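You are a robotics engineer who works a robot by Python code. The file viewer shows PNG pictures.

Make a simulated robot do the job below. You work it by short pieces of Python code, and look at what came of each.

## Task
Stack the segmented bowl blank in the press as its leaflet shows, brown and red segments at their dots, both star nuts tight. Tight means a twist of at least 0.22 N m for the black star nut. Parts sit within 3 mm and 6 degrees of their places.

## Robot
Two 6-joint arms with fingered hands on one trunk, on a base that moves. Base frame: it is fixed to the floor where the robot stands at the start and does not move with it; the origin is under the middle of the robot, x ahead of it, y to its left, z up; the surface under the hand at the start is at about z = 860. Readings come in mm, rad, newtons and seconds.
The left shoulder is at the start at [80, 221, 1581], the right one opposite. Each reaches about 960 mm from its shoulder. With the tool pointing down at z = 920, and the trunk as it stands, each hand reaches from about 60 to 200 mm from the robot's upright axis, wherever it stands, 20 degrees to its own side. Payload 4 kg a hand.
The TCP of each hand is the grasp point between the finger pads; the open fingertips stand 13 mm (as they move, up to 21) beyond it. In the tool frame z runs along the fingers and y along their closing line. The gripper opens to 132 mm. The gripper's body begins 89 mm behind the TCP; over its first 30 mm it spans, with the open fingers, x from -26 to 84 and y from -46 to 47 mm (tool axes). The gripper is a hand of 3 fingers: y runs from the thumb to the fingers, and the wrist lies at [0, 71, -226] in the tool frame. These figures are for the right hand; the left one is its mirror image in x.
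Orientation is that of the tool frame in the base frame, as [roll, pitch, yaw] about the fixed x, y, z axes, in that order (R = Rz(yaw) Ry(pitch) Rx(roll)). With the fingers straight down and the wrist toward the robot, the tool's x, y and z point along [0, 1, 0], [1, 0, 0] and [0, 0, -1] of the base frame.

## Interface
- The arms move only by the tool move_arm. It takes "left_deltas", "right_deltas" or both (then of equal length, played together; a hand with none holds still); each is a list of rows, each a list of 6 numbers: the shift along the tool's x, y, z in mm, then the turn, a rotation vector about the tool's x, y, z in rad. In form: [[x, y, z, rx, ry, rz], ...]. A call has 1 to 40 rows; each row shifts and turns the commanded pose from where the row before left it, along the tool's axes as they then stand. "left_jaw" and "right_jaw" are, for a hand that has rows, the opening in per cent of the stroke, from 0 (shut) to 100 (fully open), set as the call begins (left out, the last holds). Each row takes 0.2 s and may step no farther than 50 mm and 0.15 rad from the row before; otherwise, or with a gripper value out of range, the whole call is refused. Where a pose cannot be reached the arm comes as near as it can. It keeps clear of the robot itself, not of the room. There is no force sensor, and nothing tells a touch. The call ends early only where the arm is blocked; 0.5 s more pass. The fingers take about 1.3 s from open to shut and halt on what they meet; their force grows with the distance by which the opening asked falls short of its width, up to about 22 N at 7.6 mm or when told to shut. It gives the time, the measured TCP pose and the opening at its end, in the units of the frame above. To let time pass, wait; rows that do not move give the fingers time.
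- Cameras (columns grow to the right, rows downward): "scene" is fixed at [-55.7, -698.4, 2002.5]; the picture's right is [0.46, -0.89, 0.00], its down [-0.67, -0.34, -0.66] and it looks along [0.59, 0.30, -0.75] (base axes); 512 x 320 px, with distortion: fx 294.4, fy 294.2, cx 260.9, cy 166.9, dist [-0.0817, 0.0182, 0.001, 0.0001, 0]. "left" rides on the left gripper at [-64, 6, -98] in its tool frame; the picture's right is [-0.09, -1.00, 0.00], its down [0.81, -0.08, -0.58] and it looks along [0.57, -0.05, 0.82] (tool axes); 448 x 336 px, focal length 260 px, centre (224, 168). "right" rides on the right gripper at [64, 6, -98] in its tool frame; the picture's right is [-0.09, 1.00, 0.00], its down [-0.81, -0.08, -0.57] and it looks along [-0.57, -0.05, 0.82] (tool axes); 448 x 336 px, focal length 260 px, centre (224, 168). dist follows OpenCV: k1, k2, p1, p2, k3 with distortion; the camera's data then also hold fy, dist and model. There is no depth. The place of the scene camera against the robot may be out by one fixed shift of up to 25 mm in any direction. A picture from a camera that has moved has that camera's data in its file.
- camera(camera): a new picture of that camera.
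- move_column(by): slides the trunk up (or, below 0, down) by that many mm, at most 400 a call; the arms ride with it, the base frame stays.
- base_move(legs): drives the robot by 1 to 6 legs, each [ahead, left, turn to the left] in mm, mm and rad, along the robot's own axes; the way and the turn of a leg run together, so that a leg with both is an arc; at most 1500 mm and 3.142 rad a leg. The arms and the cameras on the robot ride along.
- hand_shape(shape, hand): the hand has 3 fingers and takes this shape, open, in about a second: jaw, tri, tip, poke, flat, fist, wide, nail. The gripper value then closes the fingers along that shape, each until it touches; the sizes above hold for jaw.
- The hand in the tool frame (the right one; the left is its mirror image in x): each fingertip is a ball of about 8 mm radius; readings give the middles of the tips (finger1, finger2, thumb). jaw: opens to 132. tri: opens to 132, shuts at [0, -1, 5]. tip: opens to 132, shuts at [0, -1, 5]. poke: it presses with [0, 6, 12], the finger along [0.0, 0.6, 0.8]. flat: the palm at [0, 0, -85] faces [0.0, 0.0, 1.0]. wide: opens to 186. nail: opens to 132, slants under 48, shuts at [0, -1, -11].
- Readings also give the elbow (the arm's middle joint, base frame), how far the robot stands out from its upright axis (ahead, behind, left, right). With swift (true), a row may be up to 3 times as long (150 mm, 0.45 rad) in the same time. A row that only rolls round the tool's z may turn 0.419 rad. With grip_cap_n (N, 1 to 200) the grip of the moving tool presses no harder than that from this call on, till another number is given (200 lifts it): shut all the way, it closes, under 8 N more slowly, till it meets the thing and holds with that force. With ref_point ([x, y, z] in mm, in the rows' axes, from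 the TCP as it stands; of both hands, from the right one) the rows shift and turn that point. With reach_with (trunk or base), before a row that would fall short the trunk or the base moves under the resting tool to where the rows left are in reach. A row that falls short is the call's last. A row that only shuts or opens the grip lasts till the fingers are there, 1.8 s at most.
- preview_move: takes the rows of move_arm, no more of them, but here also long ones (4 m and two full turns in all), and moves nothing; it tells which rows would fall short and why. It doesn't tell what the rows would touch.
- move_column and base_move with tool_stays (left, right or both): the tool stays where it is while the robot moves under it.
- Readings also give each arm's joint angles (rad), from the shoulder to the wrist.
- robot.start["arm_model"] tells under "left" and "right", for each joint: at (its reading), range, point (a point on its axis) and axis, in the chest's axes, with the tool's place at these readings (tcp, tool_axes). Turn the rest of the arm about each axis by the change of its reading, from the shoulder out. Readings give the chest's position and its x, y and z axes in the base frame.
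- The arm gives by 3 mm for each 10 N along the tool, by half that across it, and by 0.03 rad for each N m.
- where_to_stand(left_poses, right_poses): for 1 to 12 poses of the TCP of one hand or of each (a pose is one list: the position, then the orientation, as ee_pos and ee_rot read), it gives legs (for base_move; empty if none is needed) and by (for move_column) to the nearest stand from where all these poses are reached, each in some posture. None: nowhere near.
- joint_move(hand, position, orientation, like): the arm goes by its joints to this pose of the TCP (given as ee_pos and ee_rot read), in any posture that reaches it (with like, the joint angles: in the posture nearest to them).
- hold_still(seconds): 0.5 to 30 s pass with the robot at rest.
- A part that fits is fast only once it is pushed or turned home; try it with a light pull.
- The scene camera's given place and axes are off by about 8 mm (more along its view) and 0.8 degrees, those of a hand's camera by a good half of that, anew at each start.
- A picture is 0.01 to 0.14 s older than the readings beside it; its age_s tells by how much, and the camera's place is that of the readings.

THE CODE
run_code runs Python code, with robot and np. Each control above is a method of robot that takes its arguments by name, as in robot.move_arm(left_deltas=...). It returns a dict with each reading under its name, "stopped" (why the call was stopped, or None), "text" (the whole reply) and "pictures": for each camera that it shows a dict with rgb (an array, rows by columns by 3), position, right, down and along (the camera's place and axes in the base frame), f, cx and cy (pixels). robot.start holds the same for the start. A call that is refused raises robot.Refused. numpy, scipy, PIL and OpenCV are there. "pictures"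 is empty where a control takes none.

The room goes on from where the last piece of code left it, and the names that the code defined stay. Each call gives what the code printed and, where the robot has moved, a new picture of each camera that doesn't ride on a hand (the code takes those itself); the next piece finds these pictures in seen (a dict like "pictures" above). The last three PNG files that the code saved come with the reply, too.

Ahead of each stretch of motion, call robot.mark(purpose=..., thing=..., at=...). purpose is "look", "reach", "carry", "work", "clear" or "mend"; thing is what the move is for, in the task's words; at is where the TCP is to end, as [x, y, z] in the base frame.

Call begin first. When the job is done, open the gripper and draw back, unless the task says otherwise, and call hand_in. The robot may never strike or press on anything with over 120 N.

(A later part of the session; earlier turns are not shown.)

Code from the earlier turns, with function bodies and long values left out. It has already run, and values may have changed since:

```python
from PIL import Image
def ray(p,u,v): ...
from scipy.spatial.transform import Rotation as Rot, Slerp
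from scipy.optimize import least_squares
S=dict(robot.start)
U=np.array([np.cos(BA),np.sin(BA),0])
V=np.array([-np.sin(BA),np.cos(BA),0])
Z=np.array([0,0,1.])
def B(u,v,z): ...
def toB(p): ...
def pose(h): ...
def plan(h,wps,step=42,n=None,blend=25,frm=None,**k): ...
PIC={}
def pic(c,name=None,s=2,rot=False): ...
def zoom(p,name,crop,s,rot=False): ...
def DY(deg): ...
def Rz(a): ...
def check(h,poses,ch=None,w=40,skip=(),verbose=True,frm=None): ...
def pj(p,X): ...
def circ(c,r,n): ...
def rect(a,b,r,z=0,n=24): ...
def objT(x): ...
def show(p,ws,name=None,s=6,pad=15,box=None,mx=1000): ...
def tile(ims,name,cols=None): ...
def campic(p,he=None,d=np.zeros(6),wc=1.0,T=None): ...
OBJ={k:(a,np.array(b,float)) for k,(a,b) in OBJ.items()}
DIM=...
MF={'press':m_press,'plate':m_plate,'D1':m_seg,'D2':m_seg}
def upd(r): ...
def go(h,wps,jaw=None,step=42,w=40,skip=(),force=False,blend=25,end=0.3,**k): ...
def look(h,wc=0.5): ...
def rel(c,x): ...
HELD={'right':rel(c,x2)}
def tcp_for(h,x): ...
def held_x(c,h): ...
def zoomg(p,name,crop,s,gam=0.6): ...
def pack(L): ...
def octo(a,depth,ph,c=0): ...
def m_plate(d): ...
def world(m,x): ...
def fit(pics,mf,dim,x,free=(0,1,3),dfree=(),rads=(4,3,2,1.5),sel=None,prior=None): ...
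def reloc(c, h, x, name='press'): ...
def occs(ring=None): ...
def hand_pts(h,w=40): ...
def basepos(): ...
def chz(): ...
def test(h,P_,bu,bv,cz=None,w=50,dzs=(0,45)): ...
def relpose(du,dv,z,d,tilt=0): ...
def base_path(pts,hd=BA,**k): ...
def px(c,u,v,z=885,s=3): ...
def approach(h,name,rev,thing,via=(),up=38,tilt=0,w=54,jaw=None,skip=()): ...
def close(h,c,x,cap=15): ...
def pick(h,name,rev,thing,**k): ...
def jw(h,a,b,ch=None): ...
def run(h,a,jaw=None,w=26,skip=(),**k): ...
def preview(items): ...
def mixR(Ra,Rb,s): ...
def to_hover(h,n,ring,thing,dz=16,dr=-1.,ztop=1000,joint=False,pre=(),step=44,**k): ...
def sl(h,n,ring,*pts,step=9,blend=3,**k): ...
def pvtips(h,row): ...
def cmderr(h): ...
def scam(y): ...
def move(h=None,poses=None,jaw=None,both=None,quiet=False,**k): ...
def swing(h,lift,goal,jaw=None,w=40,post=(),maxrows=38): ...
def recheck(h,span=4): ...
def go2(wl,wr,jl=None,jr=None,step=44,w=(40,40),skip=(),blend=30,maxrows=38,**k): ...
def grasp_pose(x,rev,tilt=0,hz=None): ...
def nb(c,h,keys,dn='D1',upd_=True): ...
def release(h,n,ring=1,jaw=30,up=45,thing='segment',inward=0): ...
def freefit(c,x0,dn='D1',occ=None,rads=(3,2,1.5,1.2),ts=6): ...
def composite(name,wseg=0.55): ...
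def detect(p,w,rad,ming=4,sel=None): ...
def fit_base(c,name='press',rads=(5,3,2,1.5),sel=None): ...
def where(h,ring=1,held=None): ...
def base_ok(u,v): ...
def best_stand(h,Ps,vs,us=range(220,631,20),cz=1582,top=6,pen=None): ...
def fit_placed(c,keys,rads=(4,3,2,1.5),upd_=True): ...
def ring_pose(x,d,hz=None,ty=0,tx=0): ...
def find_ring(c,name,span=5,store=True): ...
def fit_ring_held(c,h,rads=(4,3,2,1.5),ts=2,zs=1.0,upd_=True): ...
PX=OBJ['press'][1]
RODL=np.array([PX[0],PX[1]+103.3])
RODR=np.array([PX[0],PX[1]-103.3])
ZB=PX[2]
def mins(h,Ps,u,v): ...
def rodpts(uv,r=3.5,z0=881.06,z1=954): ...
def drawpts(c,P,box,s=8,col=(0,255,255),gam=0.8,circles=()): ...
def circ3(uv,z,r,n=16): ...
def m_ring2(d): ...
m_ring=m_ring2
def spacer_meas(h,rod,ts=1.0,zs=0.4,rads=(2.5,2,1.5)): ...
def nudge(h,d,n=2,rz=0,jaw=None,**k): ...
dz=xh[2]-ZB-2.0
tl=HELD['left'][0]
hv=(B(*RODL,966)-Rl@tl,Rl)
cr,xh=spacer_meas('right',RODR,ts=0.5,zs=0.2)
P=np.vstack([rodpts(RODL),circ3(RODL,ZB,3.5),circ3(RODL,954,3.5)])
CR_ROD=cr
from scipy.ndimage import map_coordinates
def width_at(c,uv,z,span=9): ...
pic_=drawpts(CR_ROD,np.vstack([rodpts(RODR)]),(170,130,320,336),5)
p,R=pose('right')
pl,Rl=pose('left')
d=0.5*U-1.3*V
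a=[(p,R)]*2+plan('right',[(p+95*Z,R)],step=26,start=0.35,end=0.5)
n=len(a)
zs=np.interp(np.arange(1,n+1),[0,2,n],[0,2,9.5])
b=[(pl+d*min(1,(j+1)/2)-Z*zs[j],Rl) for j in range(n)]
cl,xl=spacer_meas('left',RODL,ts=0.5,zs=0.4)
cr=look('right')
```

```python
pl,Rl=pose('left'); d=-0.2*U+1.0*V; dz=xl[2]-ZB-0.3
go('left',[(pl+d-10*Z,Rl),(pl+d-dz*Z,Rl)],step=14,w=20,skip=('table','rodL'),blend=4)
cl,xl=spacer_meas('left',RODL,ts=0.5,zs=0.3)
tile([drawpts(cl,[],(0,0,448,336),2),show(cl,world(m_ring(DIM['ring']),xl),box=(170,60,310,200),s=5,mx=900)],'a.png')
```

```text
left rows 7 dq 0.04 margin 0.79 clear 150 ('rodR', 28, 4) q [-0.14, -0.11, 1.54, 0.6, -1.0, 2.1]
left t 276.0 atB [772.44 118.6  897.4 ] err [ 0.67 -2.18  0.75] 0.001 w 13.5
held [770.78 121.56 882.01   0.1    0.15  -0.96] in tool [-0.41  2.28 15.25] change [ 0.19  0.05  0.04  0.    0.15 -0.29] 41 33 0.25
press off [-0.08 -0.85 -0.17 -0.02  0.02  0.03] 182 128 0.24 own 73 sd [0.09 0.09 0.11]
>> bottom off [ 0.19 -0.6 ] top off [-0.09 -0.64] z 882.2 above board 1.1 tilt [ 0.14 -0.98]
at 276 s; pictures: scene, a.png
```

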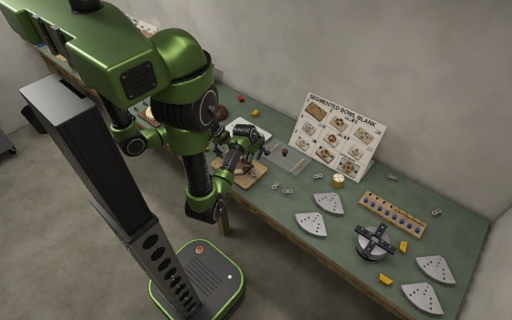

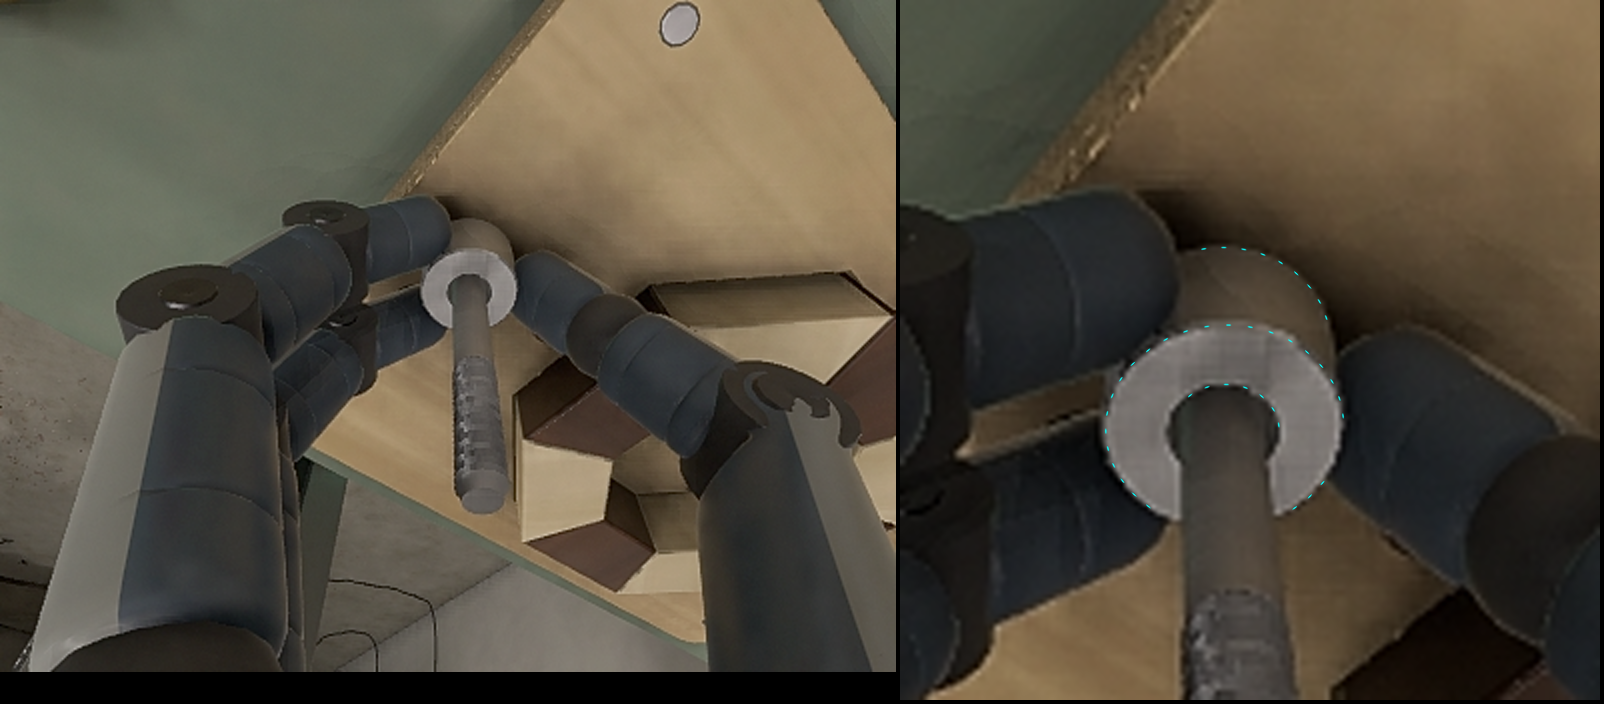

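```python
pl,Rl=pose('left'); pr,Rr=pose('right'); b=basepos(); ST=(385,135)
sh=B(b[0]-ST[0],b[1]-ST[1],0)-B(0,0,0)
goalR=(B(970.8,154.7,1000)+sh,DY(180)); goalL=relpose(400,380,1020,115)
robot.mark(purpose='clear',thing='spacer',at=goalL[0].tolist())
move('left',[(pl-1.2*Z,Rl)],None)
pl,Rl=pose('left')
a=[(pl,Rl)]*2+plan('left',[(pl+100*Z,Rl),goalL],step=38,start=0.3,end=0.3,blend=20)
bb=[(pr,Rr)]*5+plan('right',[goalR],n=len(a)-5)
print(check('left',a,w=40,skip=('table','rodL')),check('right',bb,w=40),preview({'left':a,'right':bb}))
print(np.array([toB(p) for p,R in a]).round().tolist())
Ll,rl=hand_pts('left',40); Lr,rr=hand_pts('right',40)
dm=min((np.linalg.norm((pa+Ll@Ra.T)[:,None]-(pb+Lr@Rb.T)[None],axis=2)-rl[:,None]-rr[None]).min() for (pa,Ra),(pb,Rb) in zip(a,bb)); print(dm)
assert dm>20
move(both={'left':(a,30),'right':(bb,None)})
robot.mark(purpose='reach',thing='white plate',at=B(970.8,154.7,880).tolist())
base_path([ST])
upd(robot.hand_shape(shape='wide',hand='right')); print(S['right_fingertips'],S['right_gripper_width'])
c=look('right'); xx,dd,i=fit([c],m_plate,DIM['plate'],OBJ['plate'][1],(0,1,2,3),rads=(5,3,2,1.5)); print(xx,i['n'],i['inl'],i['med'])
show(c,i['w'],'a.png',box=(0,0,448,336),mx=1300)
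```

```text
left t 276.6 atB [771.7  120.07 895.7 ] err [-0.07 -0.28 -0.51] 0.001 w 13.5
left rows 14 dq 0.12 margin 0.12 clear 147 ('rodR', 28, 2) q [0.66, -0.03, 1.83, 0.72, -1.88, 1.55]
right rows 14 dq 0.09 margin 0.28 clear 24 ('rodR', 0, 6) q [-0.51, 0.32, 1.32, -0.37, -1.04, -2.55]
True True True
[[772.0, 120.0, 896.0], [772.0, 120.0, 896.0], [772.0, 120.0, 907.0], [772.0, 120.0, 931.0], [772.0, 120.0, 969.0], [769.0, 137.0, 997.0], [762.0, 174.0, 1001.0], [755.0, 210.0, 1004.0], [748.0, 247.0, 1007.0], [741.0, 283.0, 1011.0], [735.0, 320.0, 1014.0], [728.0, 353.0, 1017.0], [724.0, 375.0, 1019.0], [722.0, 386.0, 1020.0]]
138.96764965973702
left t 281.8 atB [ 723.54  385.85 1019.3 ] err [ 1.15  0.03 -0.7 ] 0.001 w 39.7
right t 281.8 atB [907.7  22.7 999.8] err [-0.48 -2.81 -0.2 ] 0.005 w 38.3
t 284.1 base [386.02 129.52] -0.217 L [ 782.63  513.87 1020.1 ] R [ 967.86  154.24 1000.2 ]
[[12.2, 99.6, -10.2], [-11.9, 99.0, -9.7], [0.0, -100.8, -12.6]] 184.9
[970.91 154.64 888.67  -0.06] 293 246 0.21
at 285 s; pictures: scene, a.png
```

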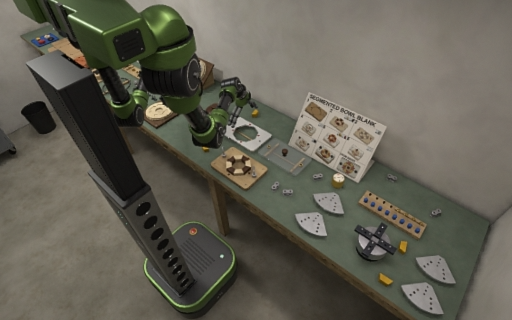

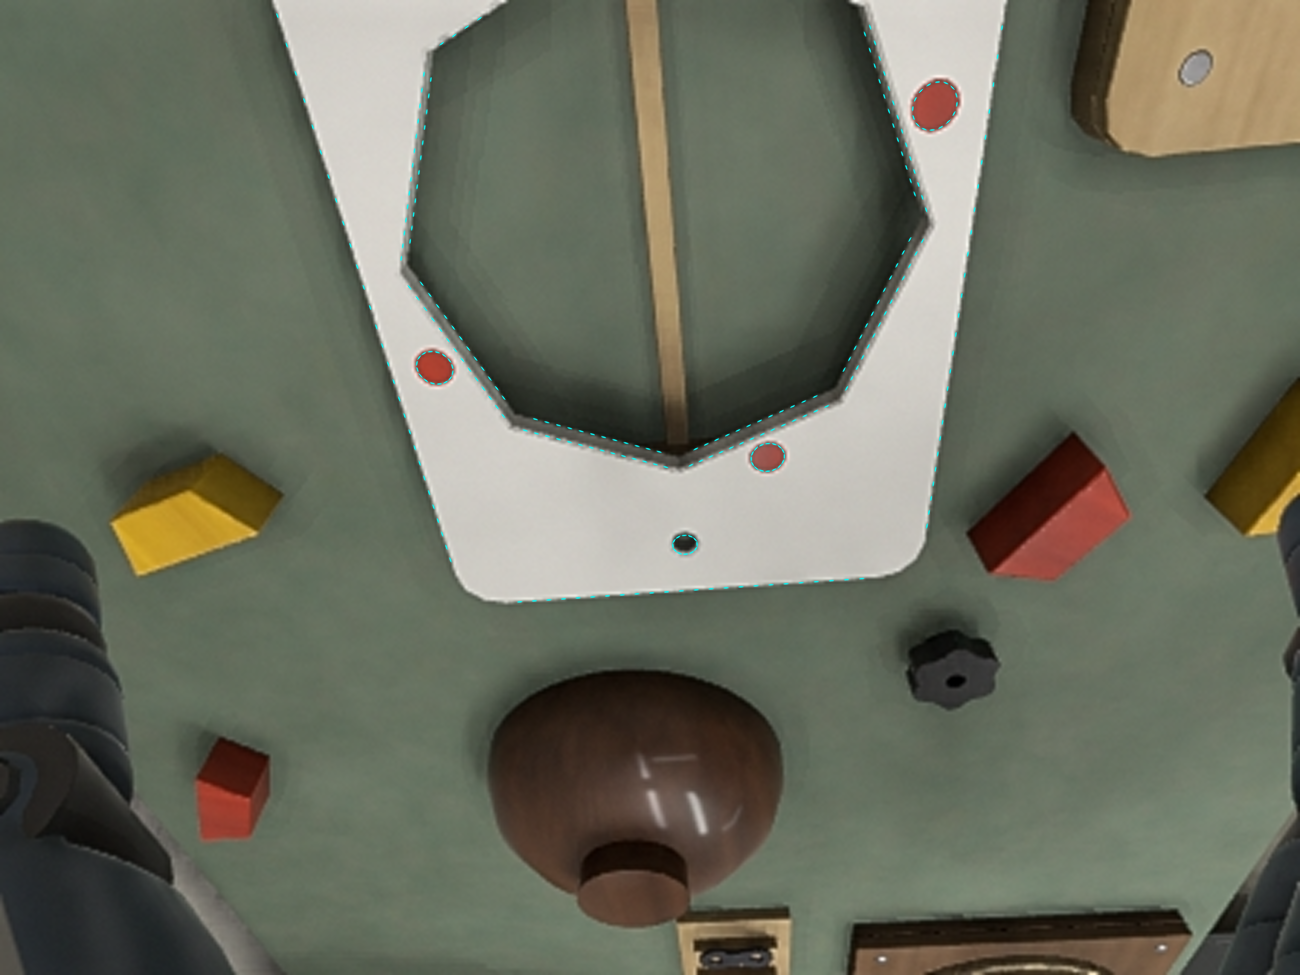

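```python
def tool_bp(c,u,v,xp=0,s=1300/448):
    p,R=c['T']; o=R.T@(c['position']-p); r=R.T@ray(c,u/s,v/s); return o+r*(xp-o[0])/r[0]
for uv in [(30,520),(70,532),(92,555),(100,600),(108,640),(120,690),(130,760),(132,795),(175,850),(230,915)]: print(uv,tool_bp(c,*uv,xp=4))
for uv in [(1290,495),(1280,520),(1285,580),(1292,610),(1287,660),(1295,720),(1290,820),(1250,880),(1195,970)]: print(uv,tool_bp(c,*uv,xp=16))
cl=look('left'); zoom(cl,'b.png',(0,0,448,336),2.5)
```

```text
(30, 520) [   4.   -101.05   -0.94]
(70, 532) [  4.   -91.95  -4.96]
(92, 555) [  4.   -84.67 -11.04]
(100, 600) [  4.   -77.31 -20.92]
(108, 640) [  4.   -71.57 -28.48]
(120, 690) [  4.   -65.12 -36.66]
(130, 760) [  4.   -58.35 -46.16]
(132, 795) [  4.   -55.74 -50.24]
(175, 850) [  4.   -48.21 -56.16]
(230, 915) [  4.   -40.23 -62.16]
(1290, 495) [ 16.    60.38 -31.57]
(1280, 520) [ 16.    56.99 -35.28]
(1285, 580) [ 16.    52.11 -43.37]
(1292, 610) [ 16.    50.33 -46.94]
(1287, 660) [ 16.    46.47 -52.16]
(1295, 720) [ 16.    43.38 -57.67]
(1290, 820) [ 16.    38.02 -65.2 ]
(1250, 880) [ 16.    33.19 -68.9 ]
(1195, 970) [ 16.    27.15 -73.74]
at 285 s; pictures: b.png
```

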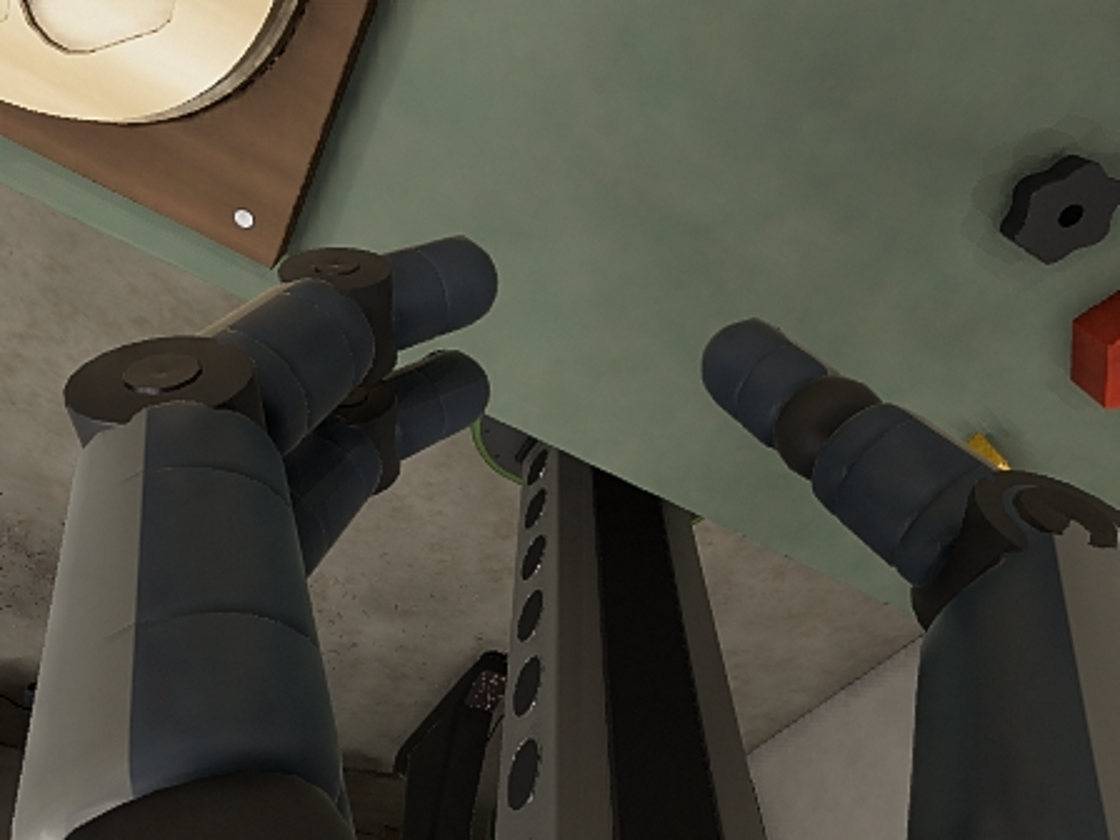

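```python
OBJ['plate']=('plate',np.array([970.85,154.65,888.9,-0.03])); XP=OBJ['plate'][1]
# thumb in the far corner (centre at +63.5), fingers astride the near corner (-58.5): middle at +2.5; tips' middle sits at tool y=-0.7
gp=(B(XP[0]+1.8,XP[1],XP[2]-3.0+4.6),DY(180+XP[3]))
robot.mark(purpose='reach',thing='white plate',at=gp[0].tolist())
a=plan('right',[(gp[0]+40*Z,gp[1]),(gp[0]+22*Z,gp[1])],step=18,blend=20,end=0.3); print(len(a))
run('right',a,jaw=50,w=92,skip=('table',))
print(S['right_fingertips'],S['right_gripper_width'])
c=look('right'); xx,dd,i=fit([c],m_plate,DIM['plate'],OBJ['plate'][1],(0,1,2,3),rads=(5,3,2,1.5)); print(xx,i['n'],i['inl'],i['med'])
show(c,i['w'],'a.png',box=(0,0,448,336),mx=1300)
```

```text
7
right rows 7 dq 0.07 margin 0.44 clear 130 ('rodL', 7, 6) q [-0.5, 0.38, 0.98, -0.46, -0.77, -2.4]
right t 287.0 atB [973.11 154.58 913.7 ] err [ 0.46 -0.07  1.2 ] 0.003 w 91.2
[[11.2, 53.2, 4.7], [-12.2, 54.6, 4.5], [-0.3, -52.5, 3.9]] 91.2
[971.25 153.95 889.79   0.15] 212 111 0.48
at 287 s; pictures: scene, a.png
```

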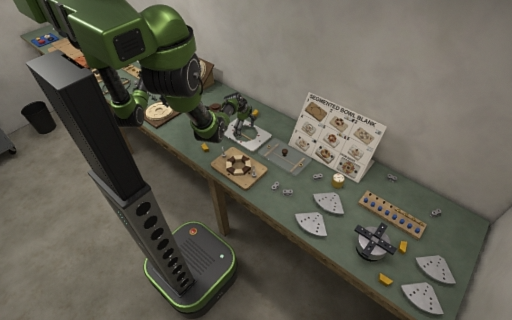

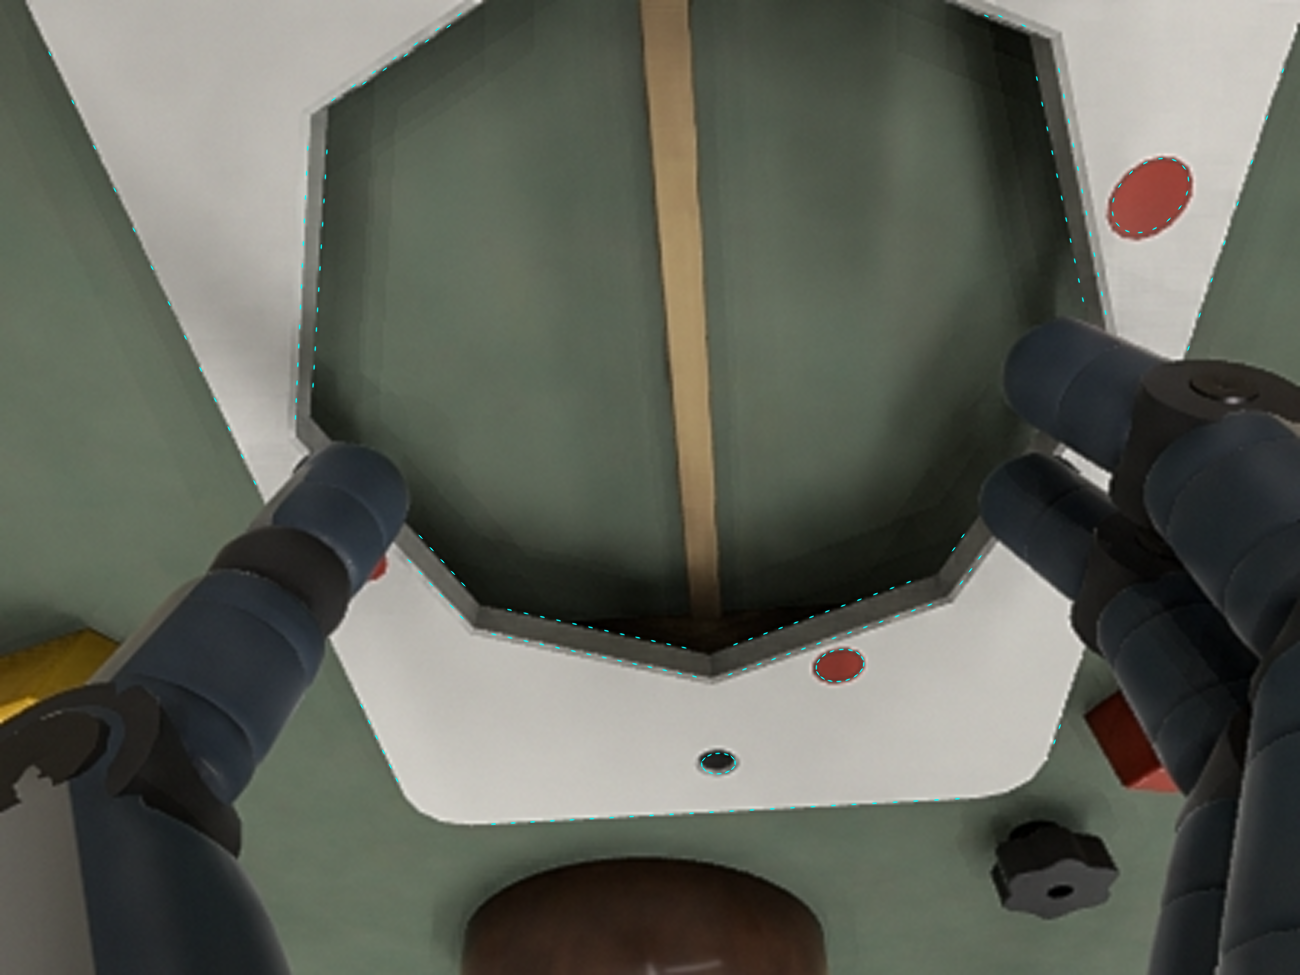

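```python
zoomg(c,'a.png',(200,200,330,300),9,1.0); zoomg(c,'b.png',(320,0,448,120),8,1.0)
```

```text
at 287 s; pictures: a.png, b.png
```

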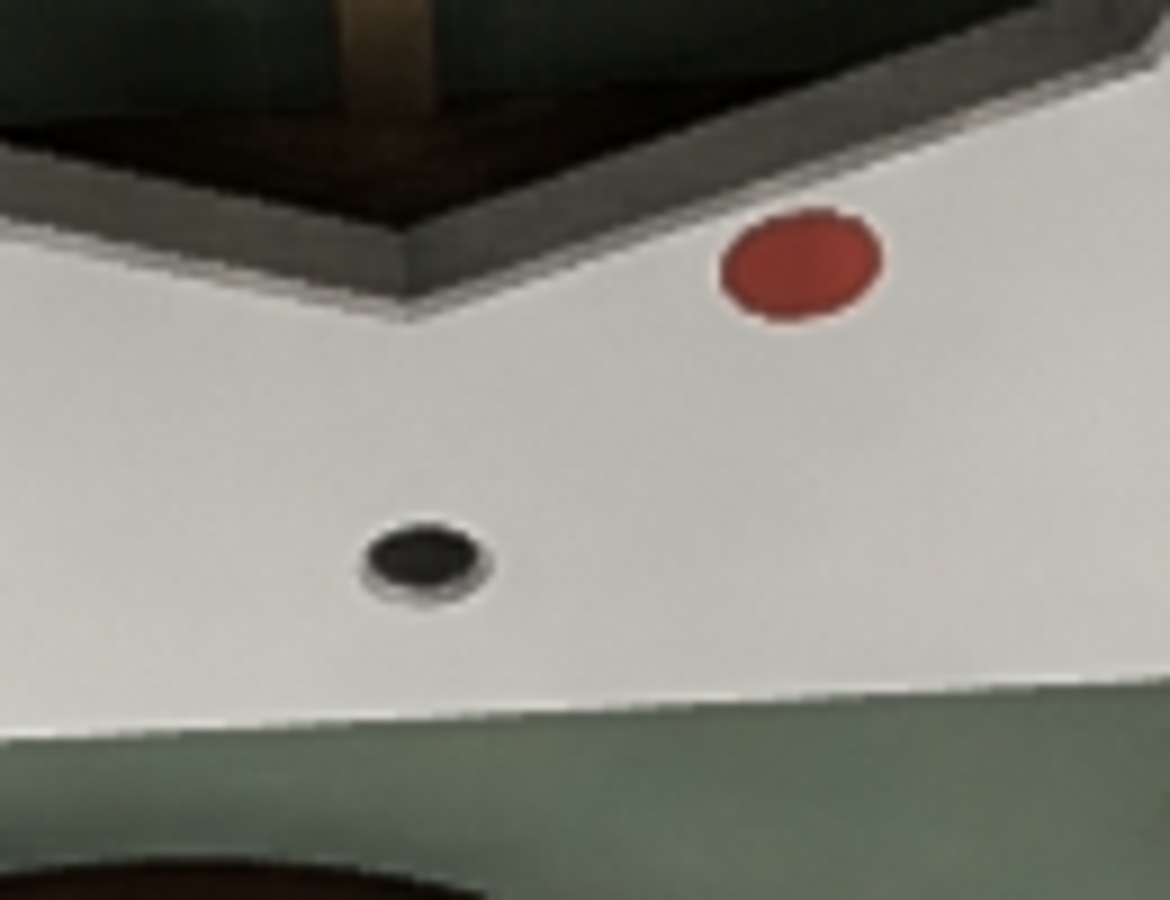

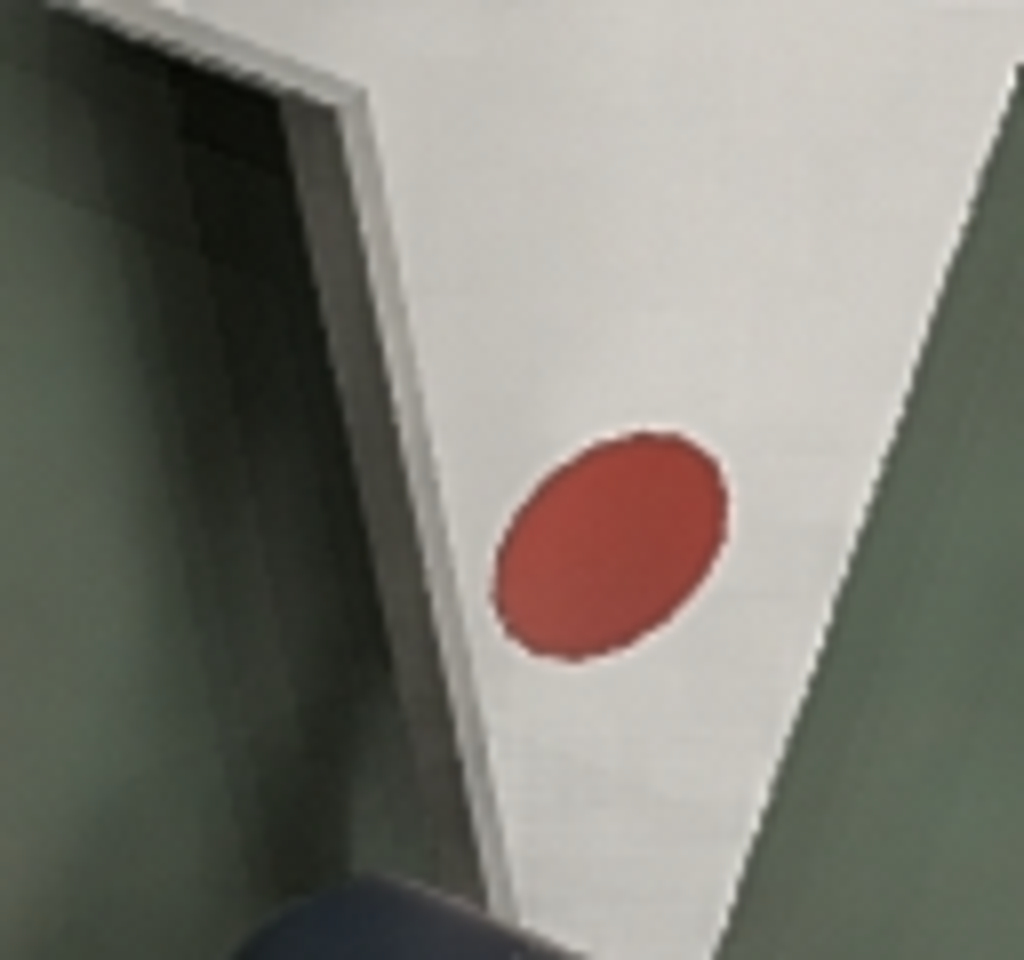

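```python
def m_plate2(d):
    a,dep,rd,r1,hy,r2,bx,by,c,co=d
    L=octo(a,dep,np.pi/8,co)+[(circ(Rz(k*np.pi/2+np.pi/8)@[rd,0,0.15],r1,24),Z,Z,1.3) for k in range(4)]
    L+=rect(bx,by,18,-c,40)
    return pack(L)
names=[k for k in PIC if k[0]=='r'][-2:]; print(names); cA,cB=[campic(PIC[n],wc=0.5) for n in names]
d0=np.array([66.3,8.3,75.3,5.9,103.25,4.5,83.1,125.0,0.3,1.4]); ims=[]
for cc in (cA,cB):
    x0=np.r_[OBJ['plate'][1],0,0]
    xx,dd,ii=fit([cc],m_plate2,d0,x0,range(6),(0,1,2,3,6,9),rads=(4,3,2,1.5,1.2),prior=lambda x:np.r_[x[4:6]/0.15,(x[2]-888.9)/0.5])
    print(xx,dd,ii['n'],ii['inl'],ii['med'],ii['sd']); ims.append(show(cc,ii['w'],box=(0,0,448,336),mx=1300))
Image.fromarray(ims[1]).save('a.png')
t,R=objT(xx); hl=t+R@[0,103.3,0]; P=np.vstack([circ([0,103.3,0],5.6,16)[0]@R.T+t,circ([0,103.3,-1.2],4.5,16)[0]@R.T+t])
Image.fromarray(drawpts(cB,P,(232,250,264,275),28,gam=1)).save('b.png')
```

```text
['r70', 'r71']
[970.92 154.35 888.96  -0.06  -0.04   0.02] [ 66.6    8.02  75.24   5.75 103.25   4.5   83.02 125.     0.3    0.65] 312 308 0.1 [0.07 0.13 0.34 0.05 0.09 0.11 0.22 0.44 0.14 0.05 0.15 0.49]
[971.34 154.08 889.82   0.03  -0.07   0.02] [ 66.77   8.35  75.19   5.87 103.25   4.5   82.98 125.     0.3    1.18] 236 228 0.11 [0.07 0.16 0.24 0.05 0.06 0.08 0.2  0.23 0.16 0.04 0.19 0.23]
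at 287 s; pictures: a.png, b.png
```

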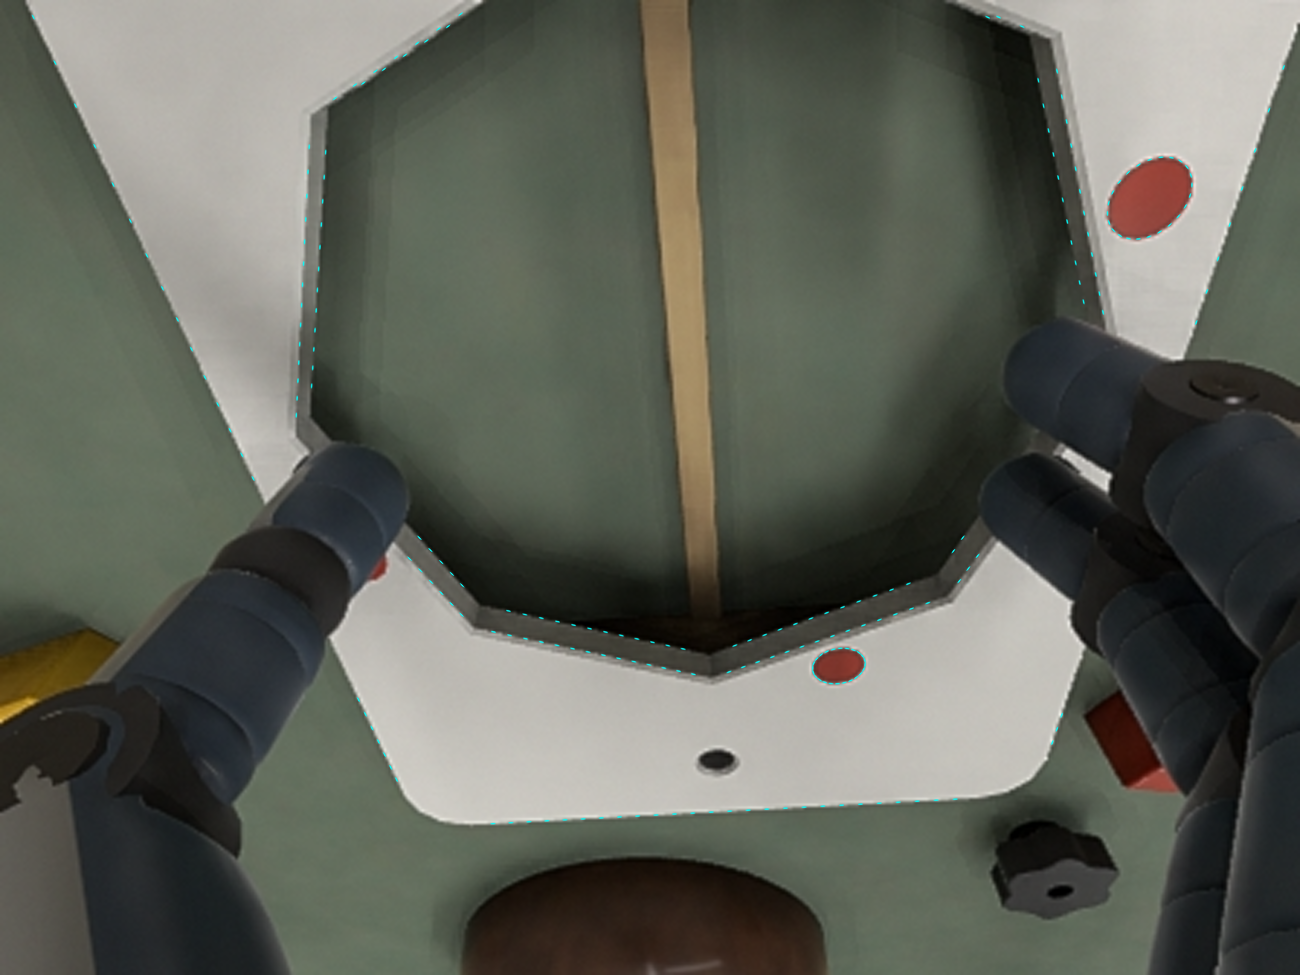

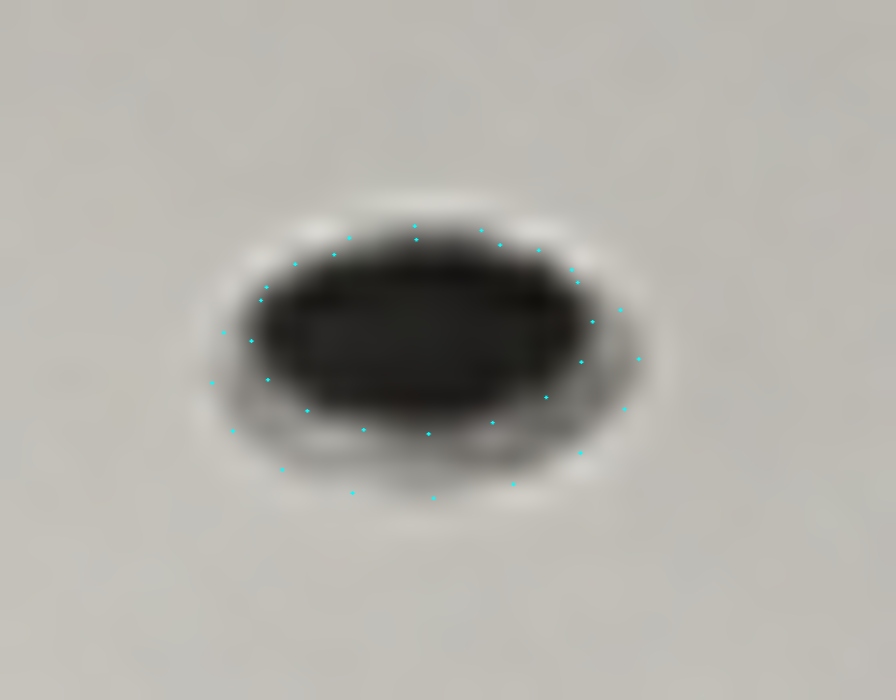

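```python
m_plate=m_plate2; MF['plate']=m_plate2; DIM['plate']=np.array([66.7,8.2,75.2,5.85,103.3,4.5,83.0,125.0,0.3,1.15])
def fit_plate(c,x0,rads=(4,3,2,1.5,1.2),ts=0.3,zs=1.0,q=False):
    x0=np.r_[x0,0,0][:6]; x,_,i=fit([c],m_plate,DIM['plate'],x0,range(6),rads=rads,prior=lambda x:np.r_[(x[4:6]-x0[4:6])/ts,(x[2]-x0[2])/zs])
    if not q: print('plate',x,'in tool',rel(c,x)[0],i['n'],i['inl'],i['med'],'sd',i['sd'])
    return x,i
x,i=fit_plate(cB,OBJ['plate'][1],ts=0.15)
gp=(B(x[0]+2.2,x[1],x[2]-3.5+4.4),DY(180+x[3]))
p,R=pose('right'); go('right',[(gp[0],R)],step=9,w=92,skip=('table',))
c=look('right'); x,i=fit_plate(c,x,ts=0.15); print(S['right_fingertips'])
show(c,i['w'],'a.png',box=(0,0,448,336),mx=1000)
```

```text
plate [971.35 154.04 889.82   0.02  -0.07   0.04] in tool [ 1.04  2.15 23.33] 237 228 0.14 sd [0.06 0.06 0.05 0.05 0.04 0.08]
right rows 5 dq 0.04 margin 0.29 clear 131 ('rodL', 7, 4) q [-0.5, 0.41, 0.86, -0.5, -0.7, -2.35]
right t 288.4 atB [972.29 153.17 892.1 ] err [-1.26 -0.87  1.38] 0.001 w 93.8
plate [971.   154.2  888.9   -0.02  -0.04   0.05] in tool [-0.97  1.13  2.21] 226 209 0.14 sd [0.06 0.04 0.04 0.04 0.04 0.07]
[[11.2, 53.2, 4.7], [-12.2, 54.6, 4.5], [0.4, -56.3, 4.3]]
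at 288 s; pictures: scene, a.png
```

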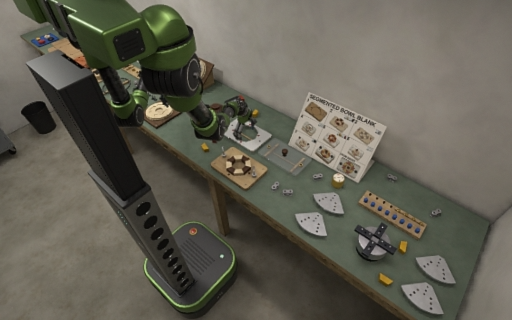

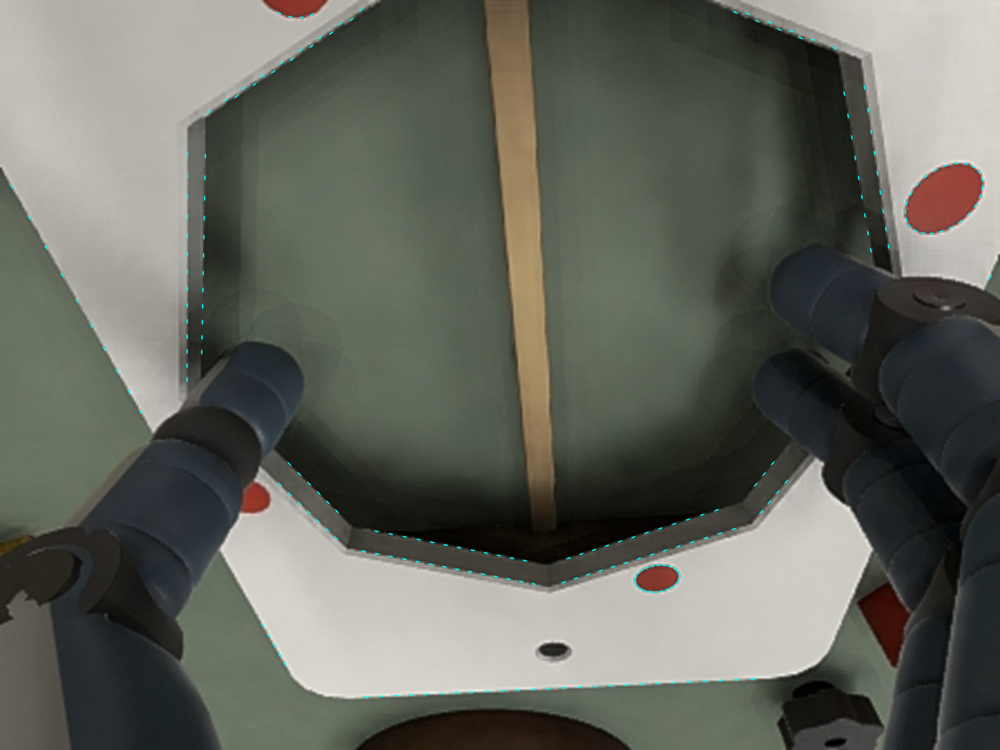

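```python
p,R=pose('right'); HELD['right']=rel(c,x)
t=(p-1.7*Z+0.8*U+0.8*V,R)
move('right',[t,t,t],61.5,grip_cap_n=200); print(S['right_fingertips'],S['right_gripper_width'])
c=look('right'); x,i=fit_plate(c,x,ts=0.15); HELD['right']=rel(c,x)
show(c,i['w'],'a.png',box=(0,0,448,336),mx=1000)
```

```text
right t 289.6 atB [972.57 152.41 890.5 ] err [-0.37 -1.61  1.08] 0.003 w 111.7
[[12.1, 59.9, 6.6], [-11.6, 60.4, 6.9], [-0.3, -58.8, 5.8]] 111.7
plate [970.79 153.52 889.11  -0.19  -0.09   0.07] in tool [-0.21  2.11  1.74] 226 213 0.14 sd [0.06 0.05 0.04 0.05 0.04 0.07]
at 290 s; pictures: scene, a.png
```

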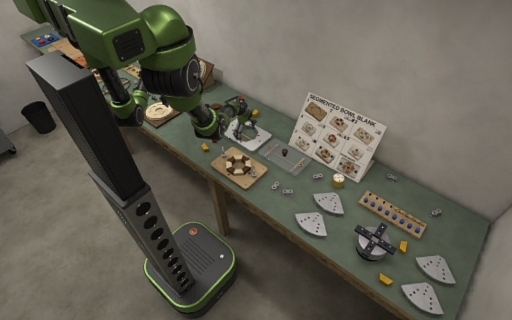

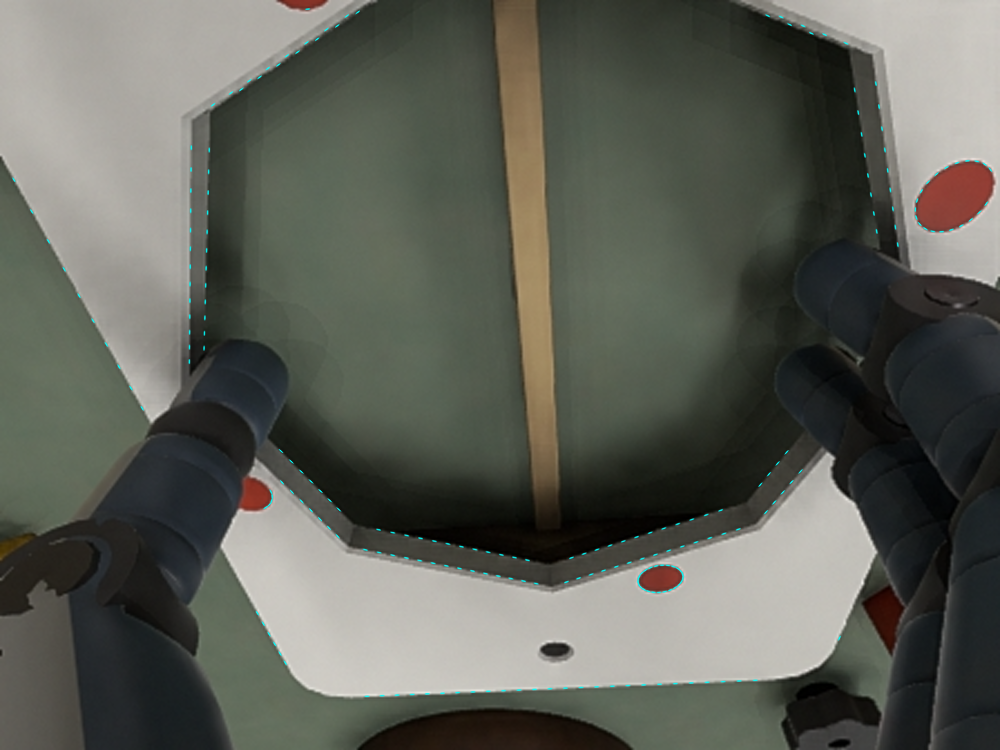

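```python
robot.mark(purpose='carry',thing='white plate',at=B(PX[0]+2,PX[1],912).tolist())
p,R=pose('right'); move('right',[(p+z*Z,R) for z in (2,5,9,13)]); print(S['right_fingertips'],S['right_gripper_width'])
c=look('right'); x0=held_x(c,'right'); x,i=fit_plate(c,x0,ts=2,zs=4,rads=(6,4,3,2,1.5,1.2)); print('slip',x-x0)
show(c,i['w'],'a.png',box=(0,0,448,336),mx=1000)
```

```text
right t 291.1 atB [973.18 153.78 899.4 ] err [ 0.28  0.46 -4.46] 0.004 w 112.1
[[11.9, 58.9, 7.3], [-11.7, 58.1, 7.5], [0.0, -59.9, 5.9]] 112.1
plate [972.67 154.16 898.19  -0.24  -0.2    0.12] in tool [-0.25  1.22  1.82] 223 211 0.14 sd [0.07 0.04 0.04 0.05 0.04 0.08]
slip [ 0.89  0.05 -0.08  0.02 -0.17 -0.09]
at 291 s; pictures: scene, a.png
```

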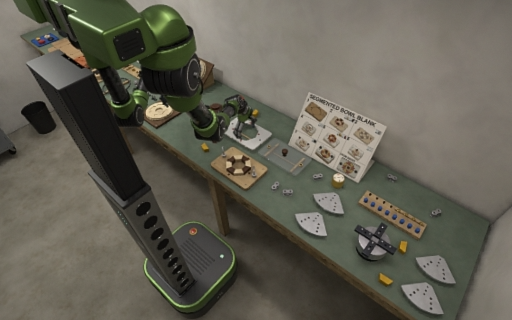

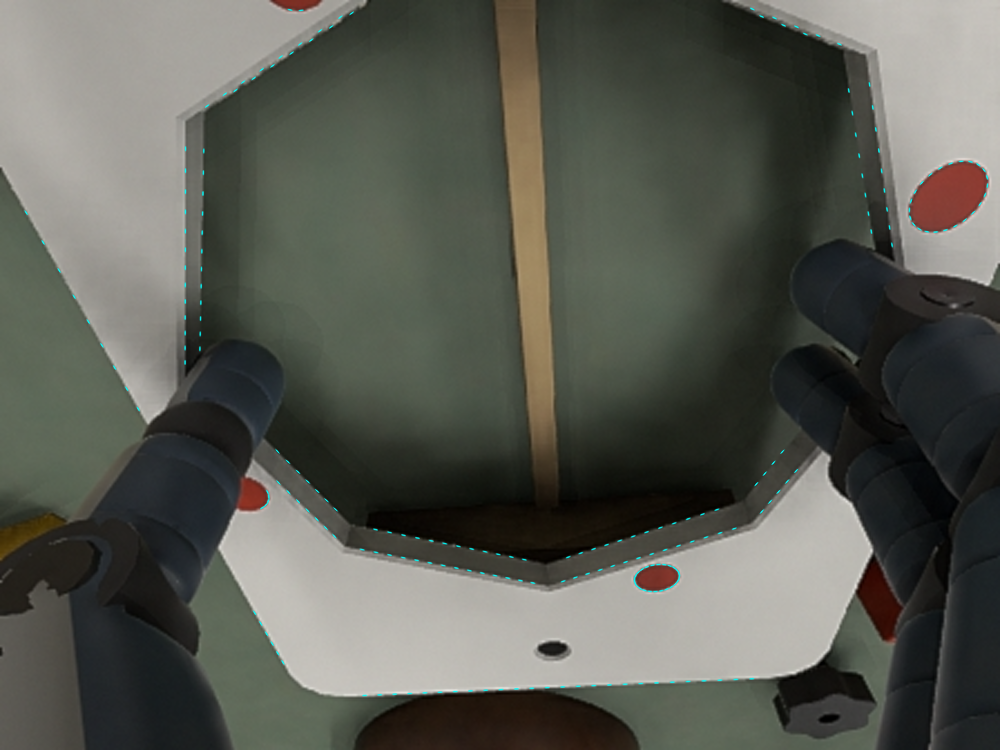

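```python
HELD['right']=rel(c,x); p,R=pose('right')
hv=tcp_for('right',np.r_[PX[:2],971,PX[3]]); top=(hv[0]+12*Z,hv[1])
go('right',[(np.r_[p[:2],top[0][2]+2],R),top,hv],step=26,w=110,skip=('table',),blend=22,end=0.15)
def plate_meas(name=None,ts=1.0,zs=1.0):
    h='right'; c=look(h); x0=held_x(c,h); x,i=fit_plate(c,x0,ts=ts,zs=zs,q=True); HELD[h]=rel(c,x); print('in hand',HELD[h][0],'slip',x-x0,i['n'],i['inl'],i['med'])
    t,Ro=objT(x); oc=np.array([[np.cos(a),np.sin(a)] for a in np.pi/8+np.arange(8)*np.pi/4])
    def sel(p,w):
        o=Ro.T@(p['position']-t); X=(w[0]-t)@Ro; ok=np.ones(len(X),bool); out=np.ones(len(X),bool)
        for z in (0,-8.2):
            q=o+(X-o)*((z-o[2])/(X[:,2]-o[2]))[:,None]; ok&=(q[:,:2]@oc.T).max(1)<65.2; out&=(abs(q[:,0])>84.5)|(abs(q[:,1])>126.5)
        return ok|out
    c['occ']=occs(); xp,ip=fit_base(c,'press',sel=sel); c=reloc(c,h,xp,'press'); x=held_x(c,h); t,Ro=objT(x)
    hl,hr=toB(t+Ro@[0,103.3,-8.2]),toB(t+Ro@[0,-103.3,-8.2])
    print('>> centre',x[:2]-PX[:2],'yaw %.2f'%(x[3]-PX[3]),'tilt',x[4:],'left hole',hl-np.r_[RODL,0],'right hole',hr-np.r_[RODR,0])
    if name:
        m,_,_=composite('press'); w=world(m,PX); k=sel(c,w); w=tuple(a[k] for a in w)
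        Image.fromarray(np.maximum(show(c,w,box=(0,0,448,336),mx=1200),show(dict(c,occ=[]),world(m_plate(DIM['plate']),x),box=(0,0,448,336),mx=1200))).save(name)
    return c,x
c,x=plate_meas('a.png')
```

```text
right rows 16 dq 0.12 margin 0.35 clear 38 ('rodL', 11, 9) q [-0.42, -0.33, 1.96, -0.31, -1.0, -2.64]
right t 294.8 atB [771.57  18.13 974.3 ] err [-0.29 -1.33  1.48] 0.005 w 110.3
in hand [-1.48  1.09  2.91] slip [ 0.13  1.23 -1.08 -0.1   0.36  1.24] 96 77 0.23
press off [-0.2  -0.69 -0.31  0.02 -0.01  0.04] 402 302 0.25 own 116 sd [0.06 0.1  0.14]
>> centre [0.02 0.43] yaw -0.30 tilt [0.28 1.17] left hole [  0.42   0.47 963.49] right hole [ -0.72   0.47 962.47]
at 295 s; pictures: scene, a.png
```

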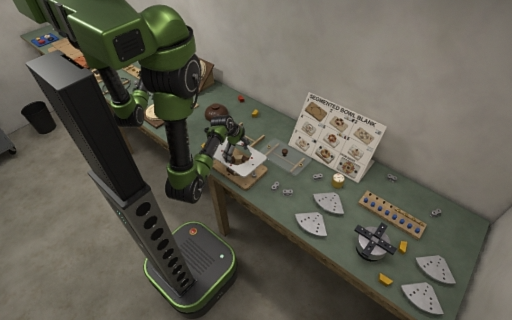

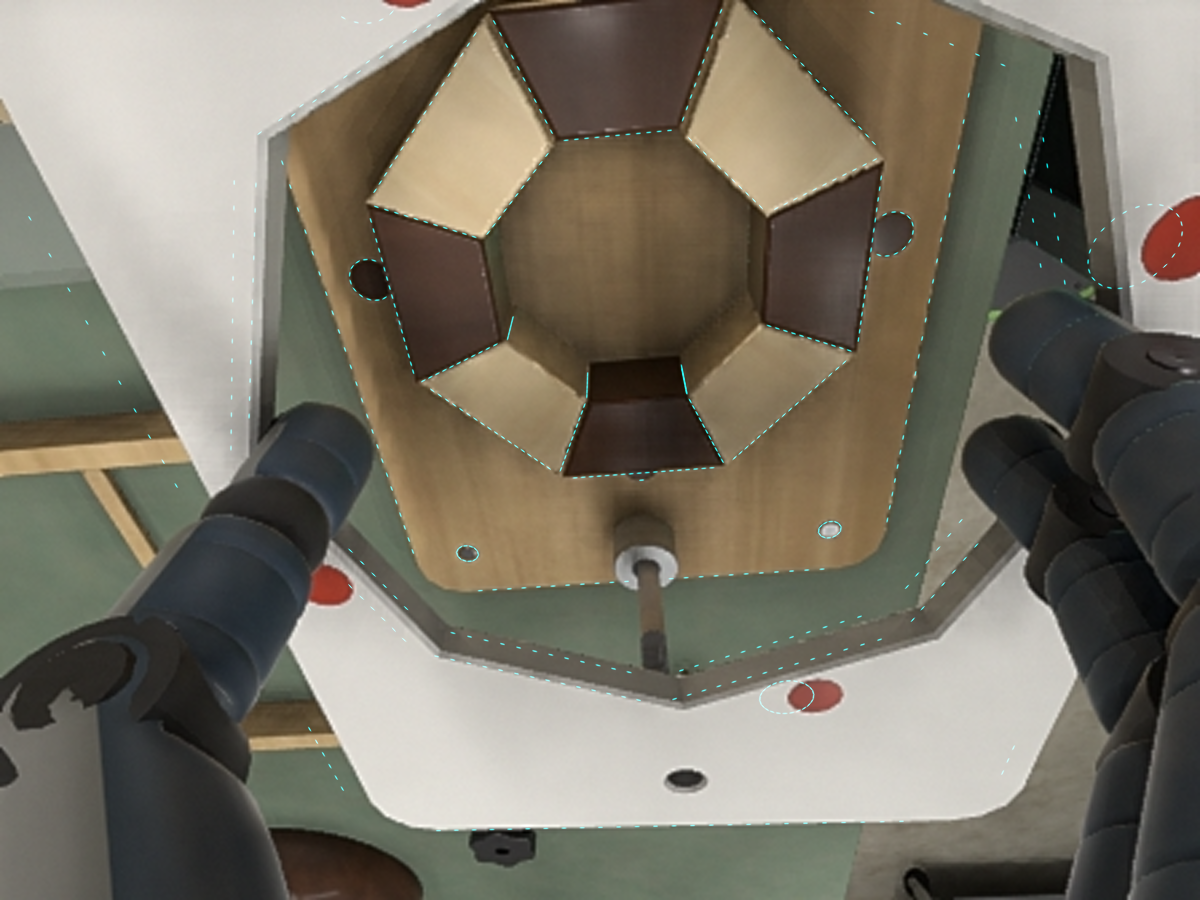

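```python
print(S['right_fingertips'],S['right_gripper_width'])
s=1200/448
# features: hole, dots, octagon corners (top of chamfer)
Rv=(66.7+1.2)/np.cos(np.pi/8)
feat=[([0,103.3,0],(686,781)),(Rz(np.radians(112.5))@[75.2,0,0],(815,695)),(Rz(np.radians(90))@[Rv,0,0],(683,707)),(Rz(np.radians(45))@[Rv,0,0],(440,656)),(Rz(np.radians(135))@[Rv,0,0],(941,638)),(Rz(np.radians(-45))@[Rv,0,0],(257,134)),(Rz(np.radians(225))@[Rv,0,0],(1110,55))]
Xf=np.array([f[0] for f in feat],float); qf=np.array([f[1] for f in feat])/s
def res(y): t,R=objT(y); return (pj(c,Xf@R.T+t)-qf).ravel()
o=least_squares(res,x); print(o.x,np.round(o.fun,1))
x2,i=fit_plate(c,o.x,ts=5,zs=5); print('in tool',rel(c,x2)[0],np.degrees(Rot.from_matrix(rel(c,x2)[1]).as_rotvec()))
t,Ro=objT(x2); print('holes',toB(t+Ro@[0,103.3,-8.2]),toB(t+Ro@[0,-103.3,-8.2]),'rods',RODL,RODR)
p,R=c['T']; print('tips in plate',(np.array(S['right_fingertips'])@R.T+p-t)@Ro)
show(dict(c,occ=[]),i['w'],'a.png',box=(0,0,448,336),mx=1200)
sc=pic('scene'); zoom(sc,'b.png',(190,110,310,200),9)
```

```text
[[11.7, 65.1, 5.1], [-12.1, 64.6, 5.2], [0.2, -54.5, 7.0]] 110.3
[764.78  19.06 972.16  -0.14  -0.24   1.57] [ 0.2 -0.4  0.2 -0.2  0.4  0.7 -0.6 -0.2 -0.5  0.2  0.2  0.2  0.1 -0.2]
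plate [764.87  18.9  972.51  -0.25  -0.01   1.35] in tool [-0.25  6.87  1.57] 215 196 0.16 sd [0.07 0.06 0.05 0.05 0.04 0.09]
in tool [-0.25  6.87  1.57] [ 126.8  -126.19    1.48]
holes [765.12 122.2  964.28] [764.23 -84.4  964.33] rods [770.63 123.01] [770.63 -83.59]
tips in plate [[-58.06 -12.22  -5.03]
 [-57.67  11.59  -5.07]
 [ 61.49  -0.14  -3.87]]
at 295 s; pictures: a.png, b.png
```

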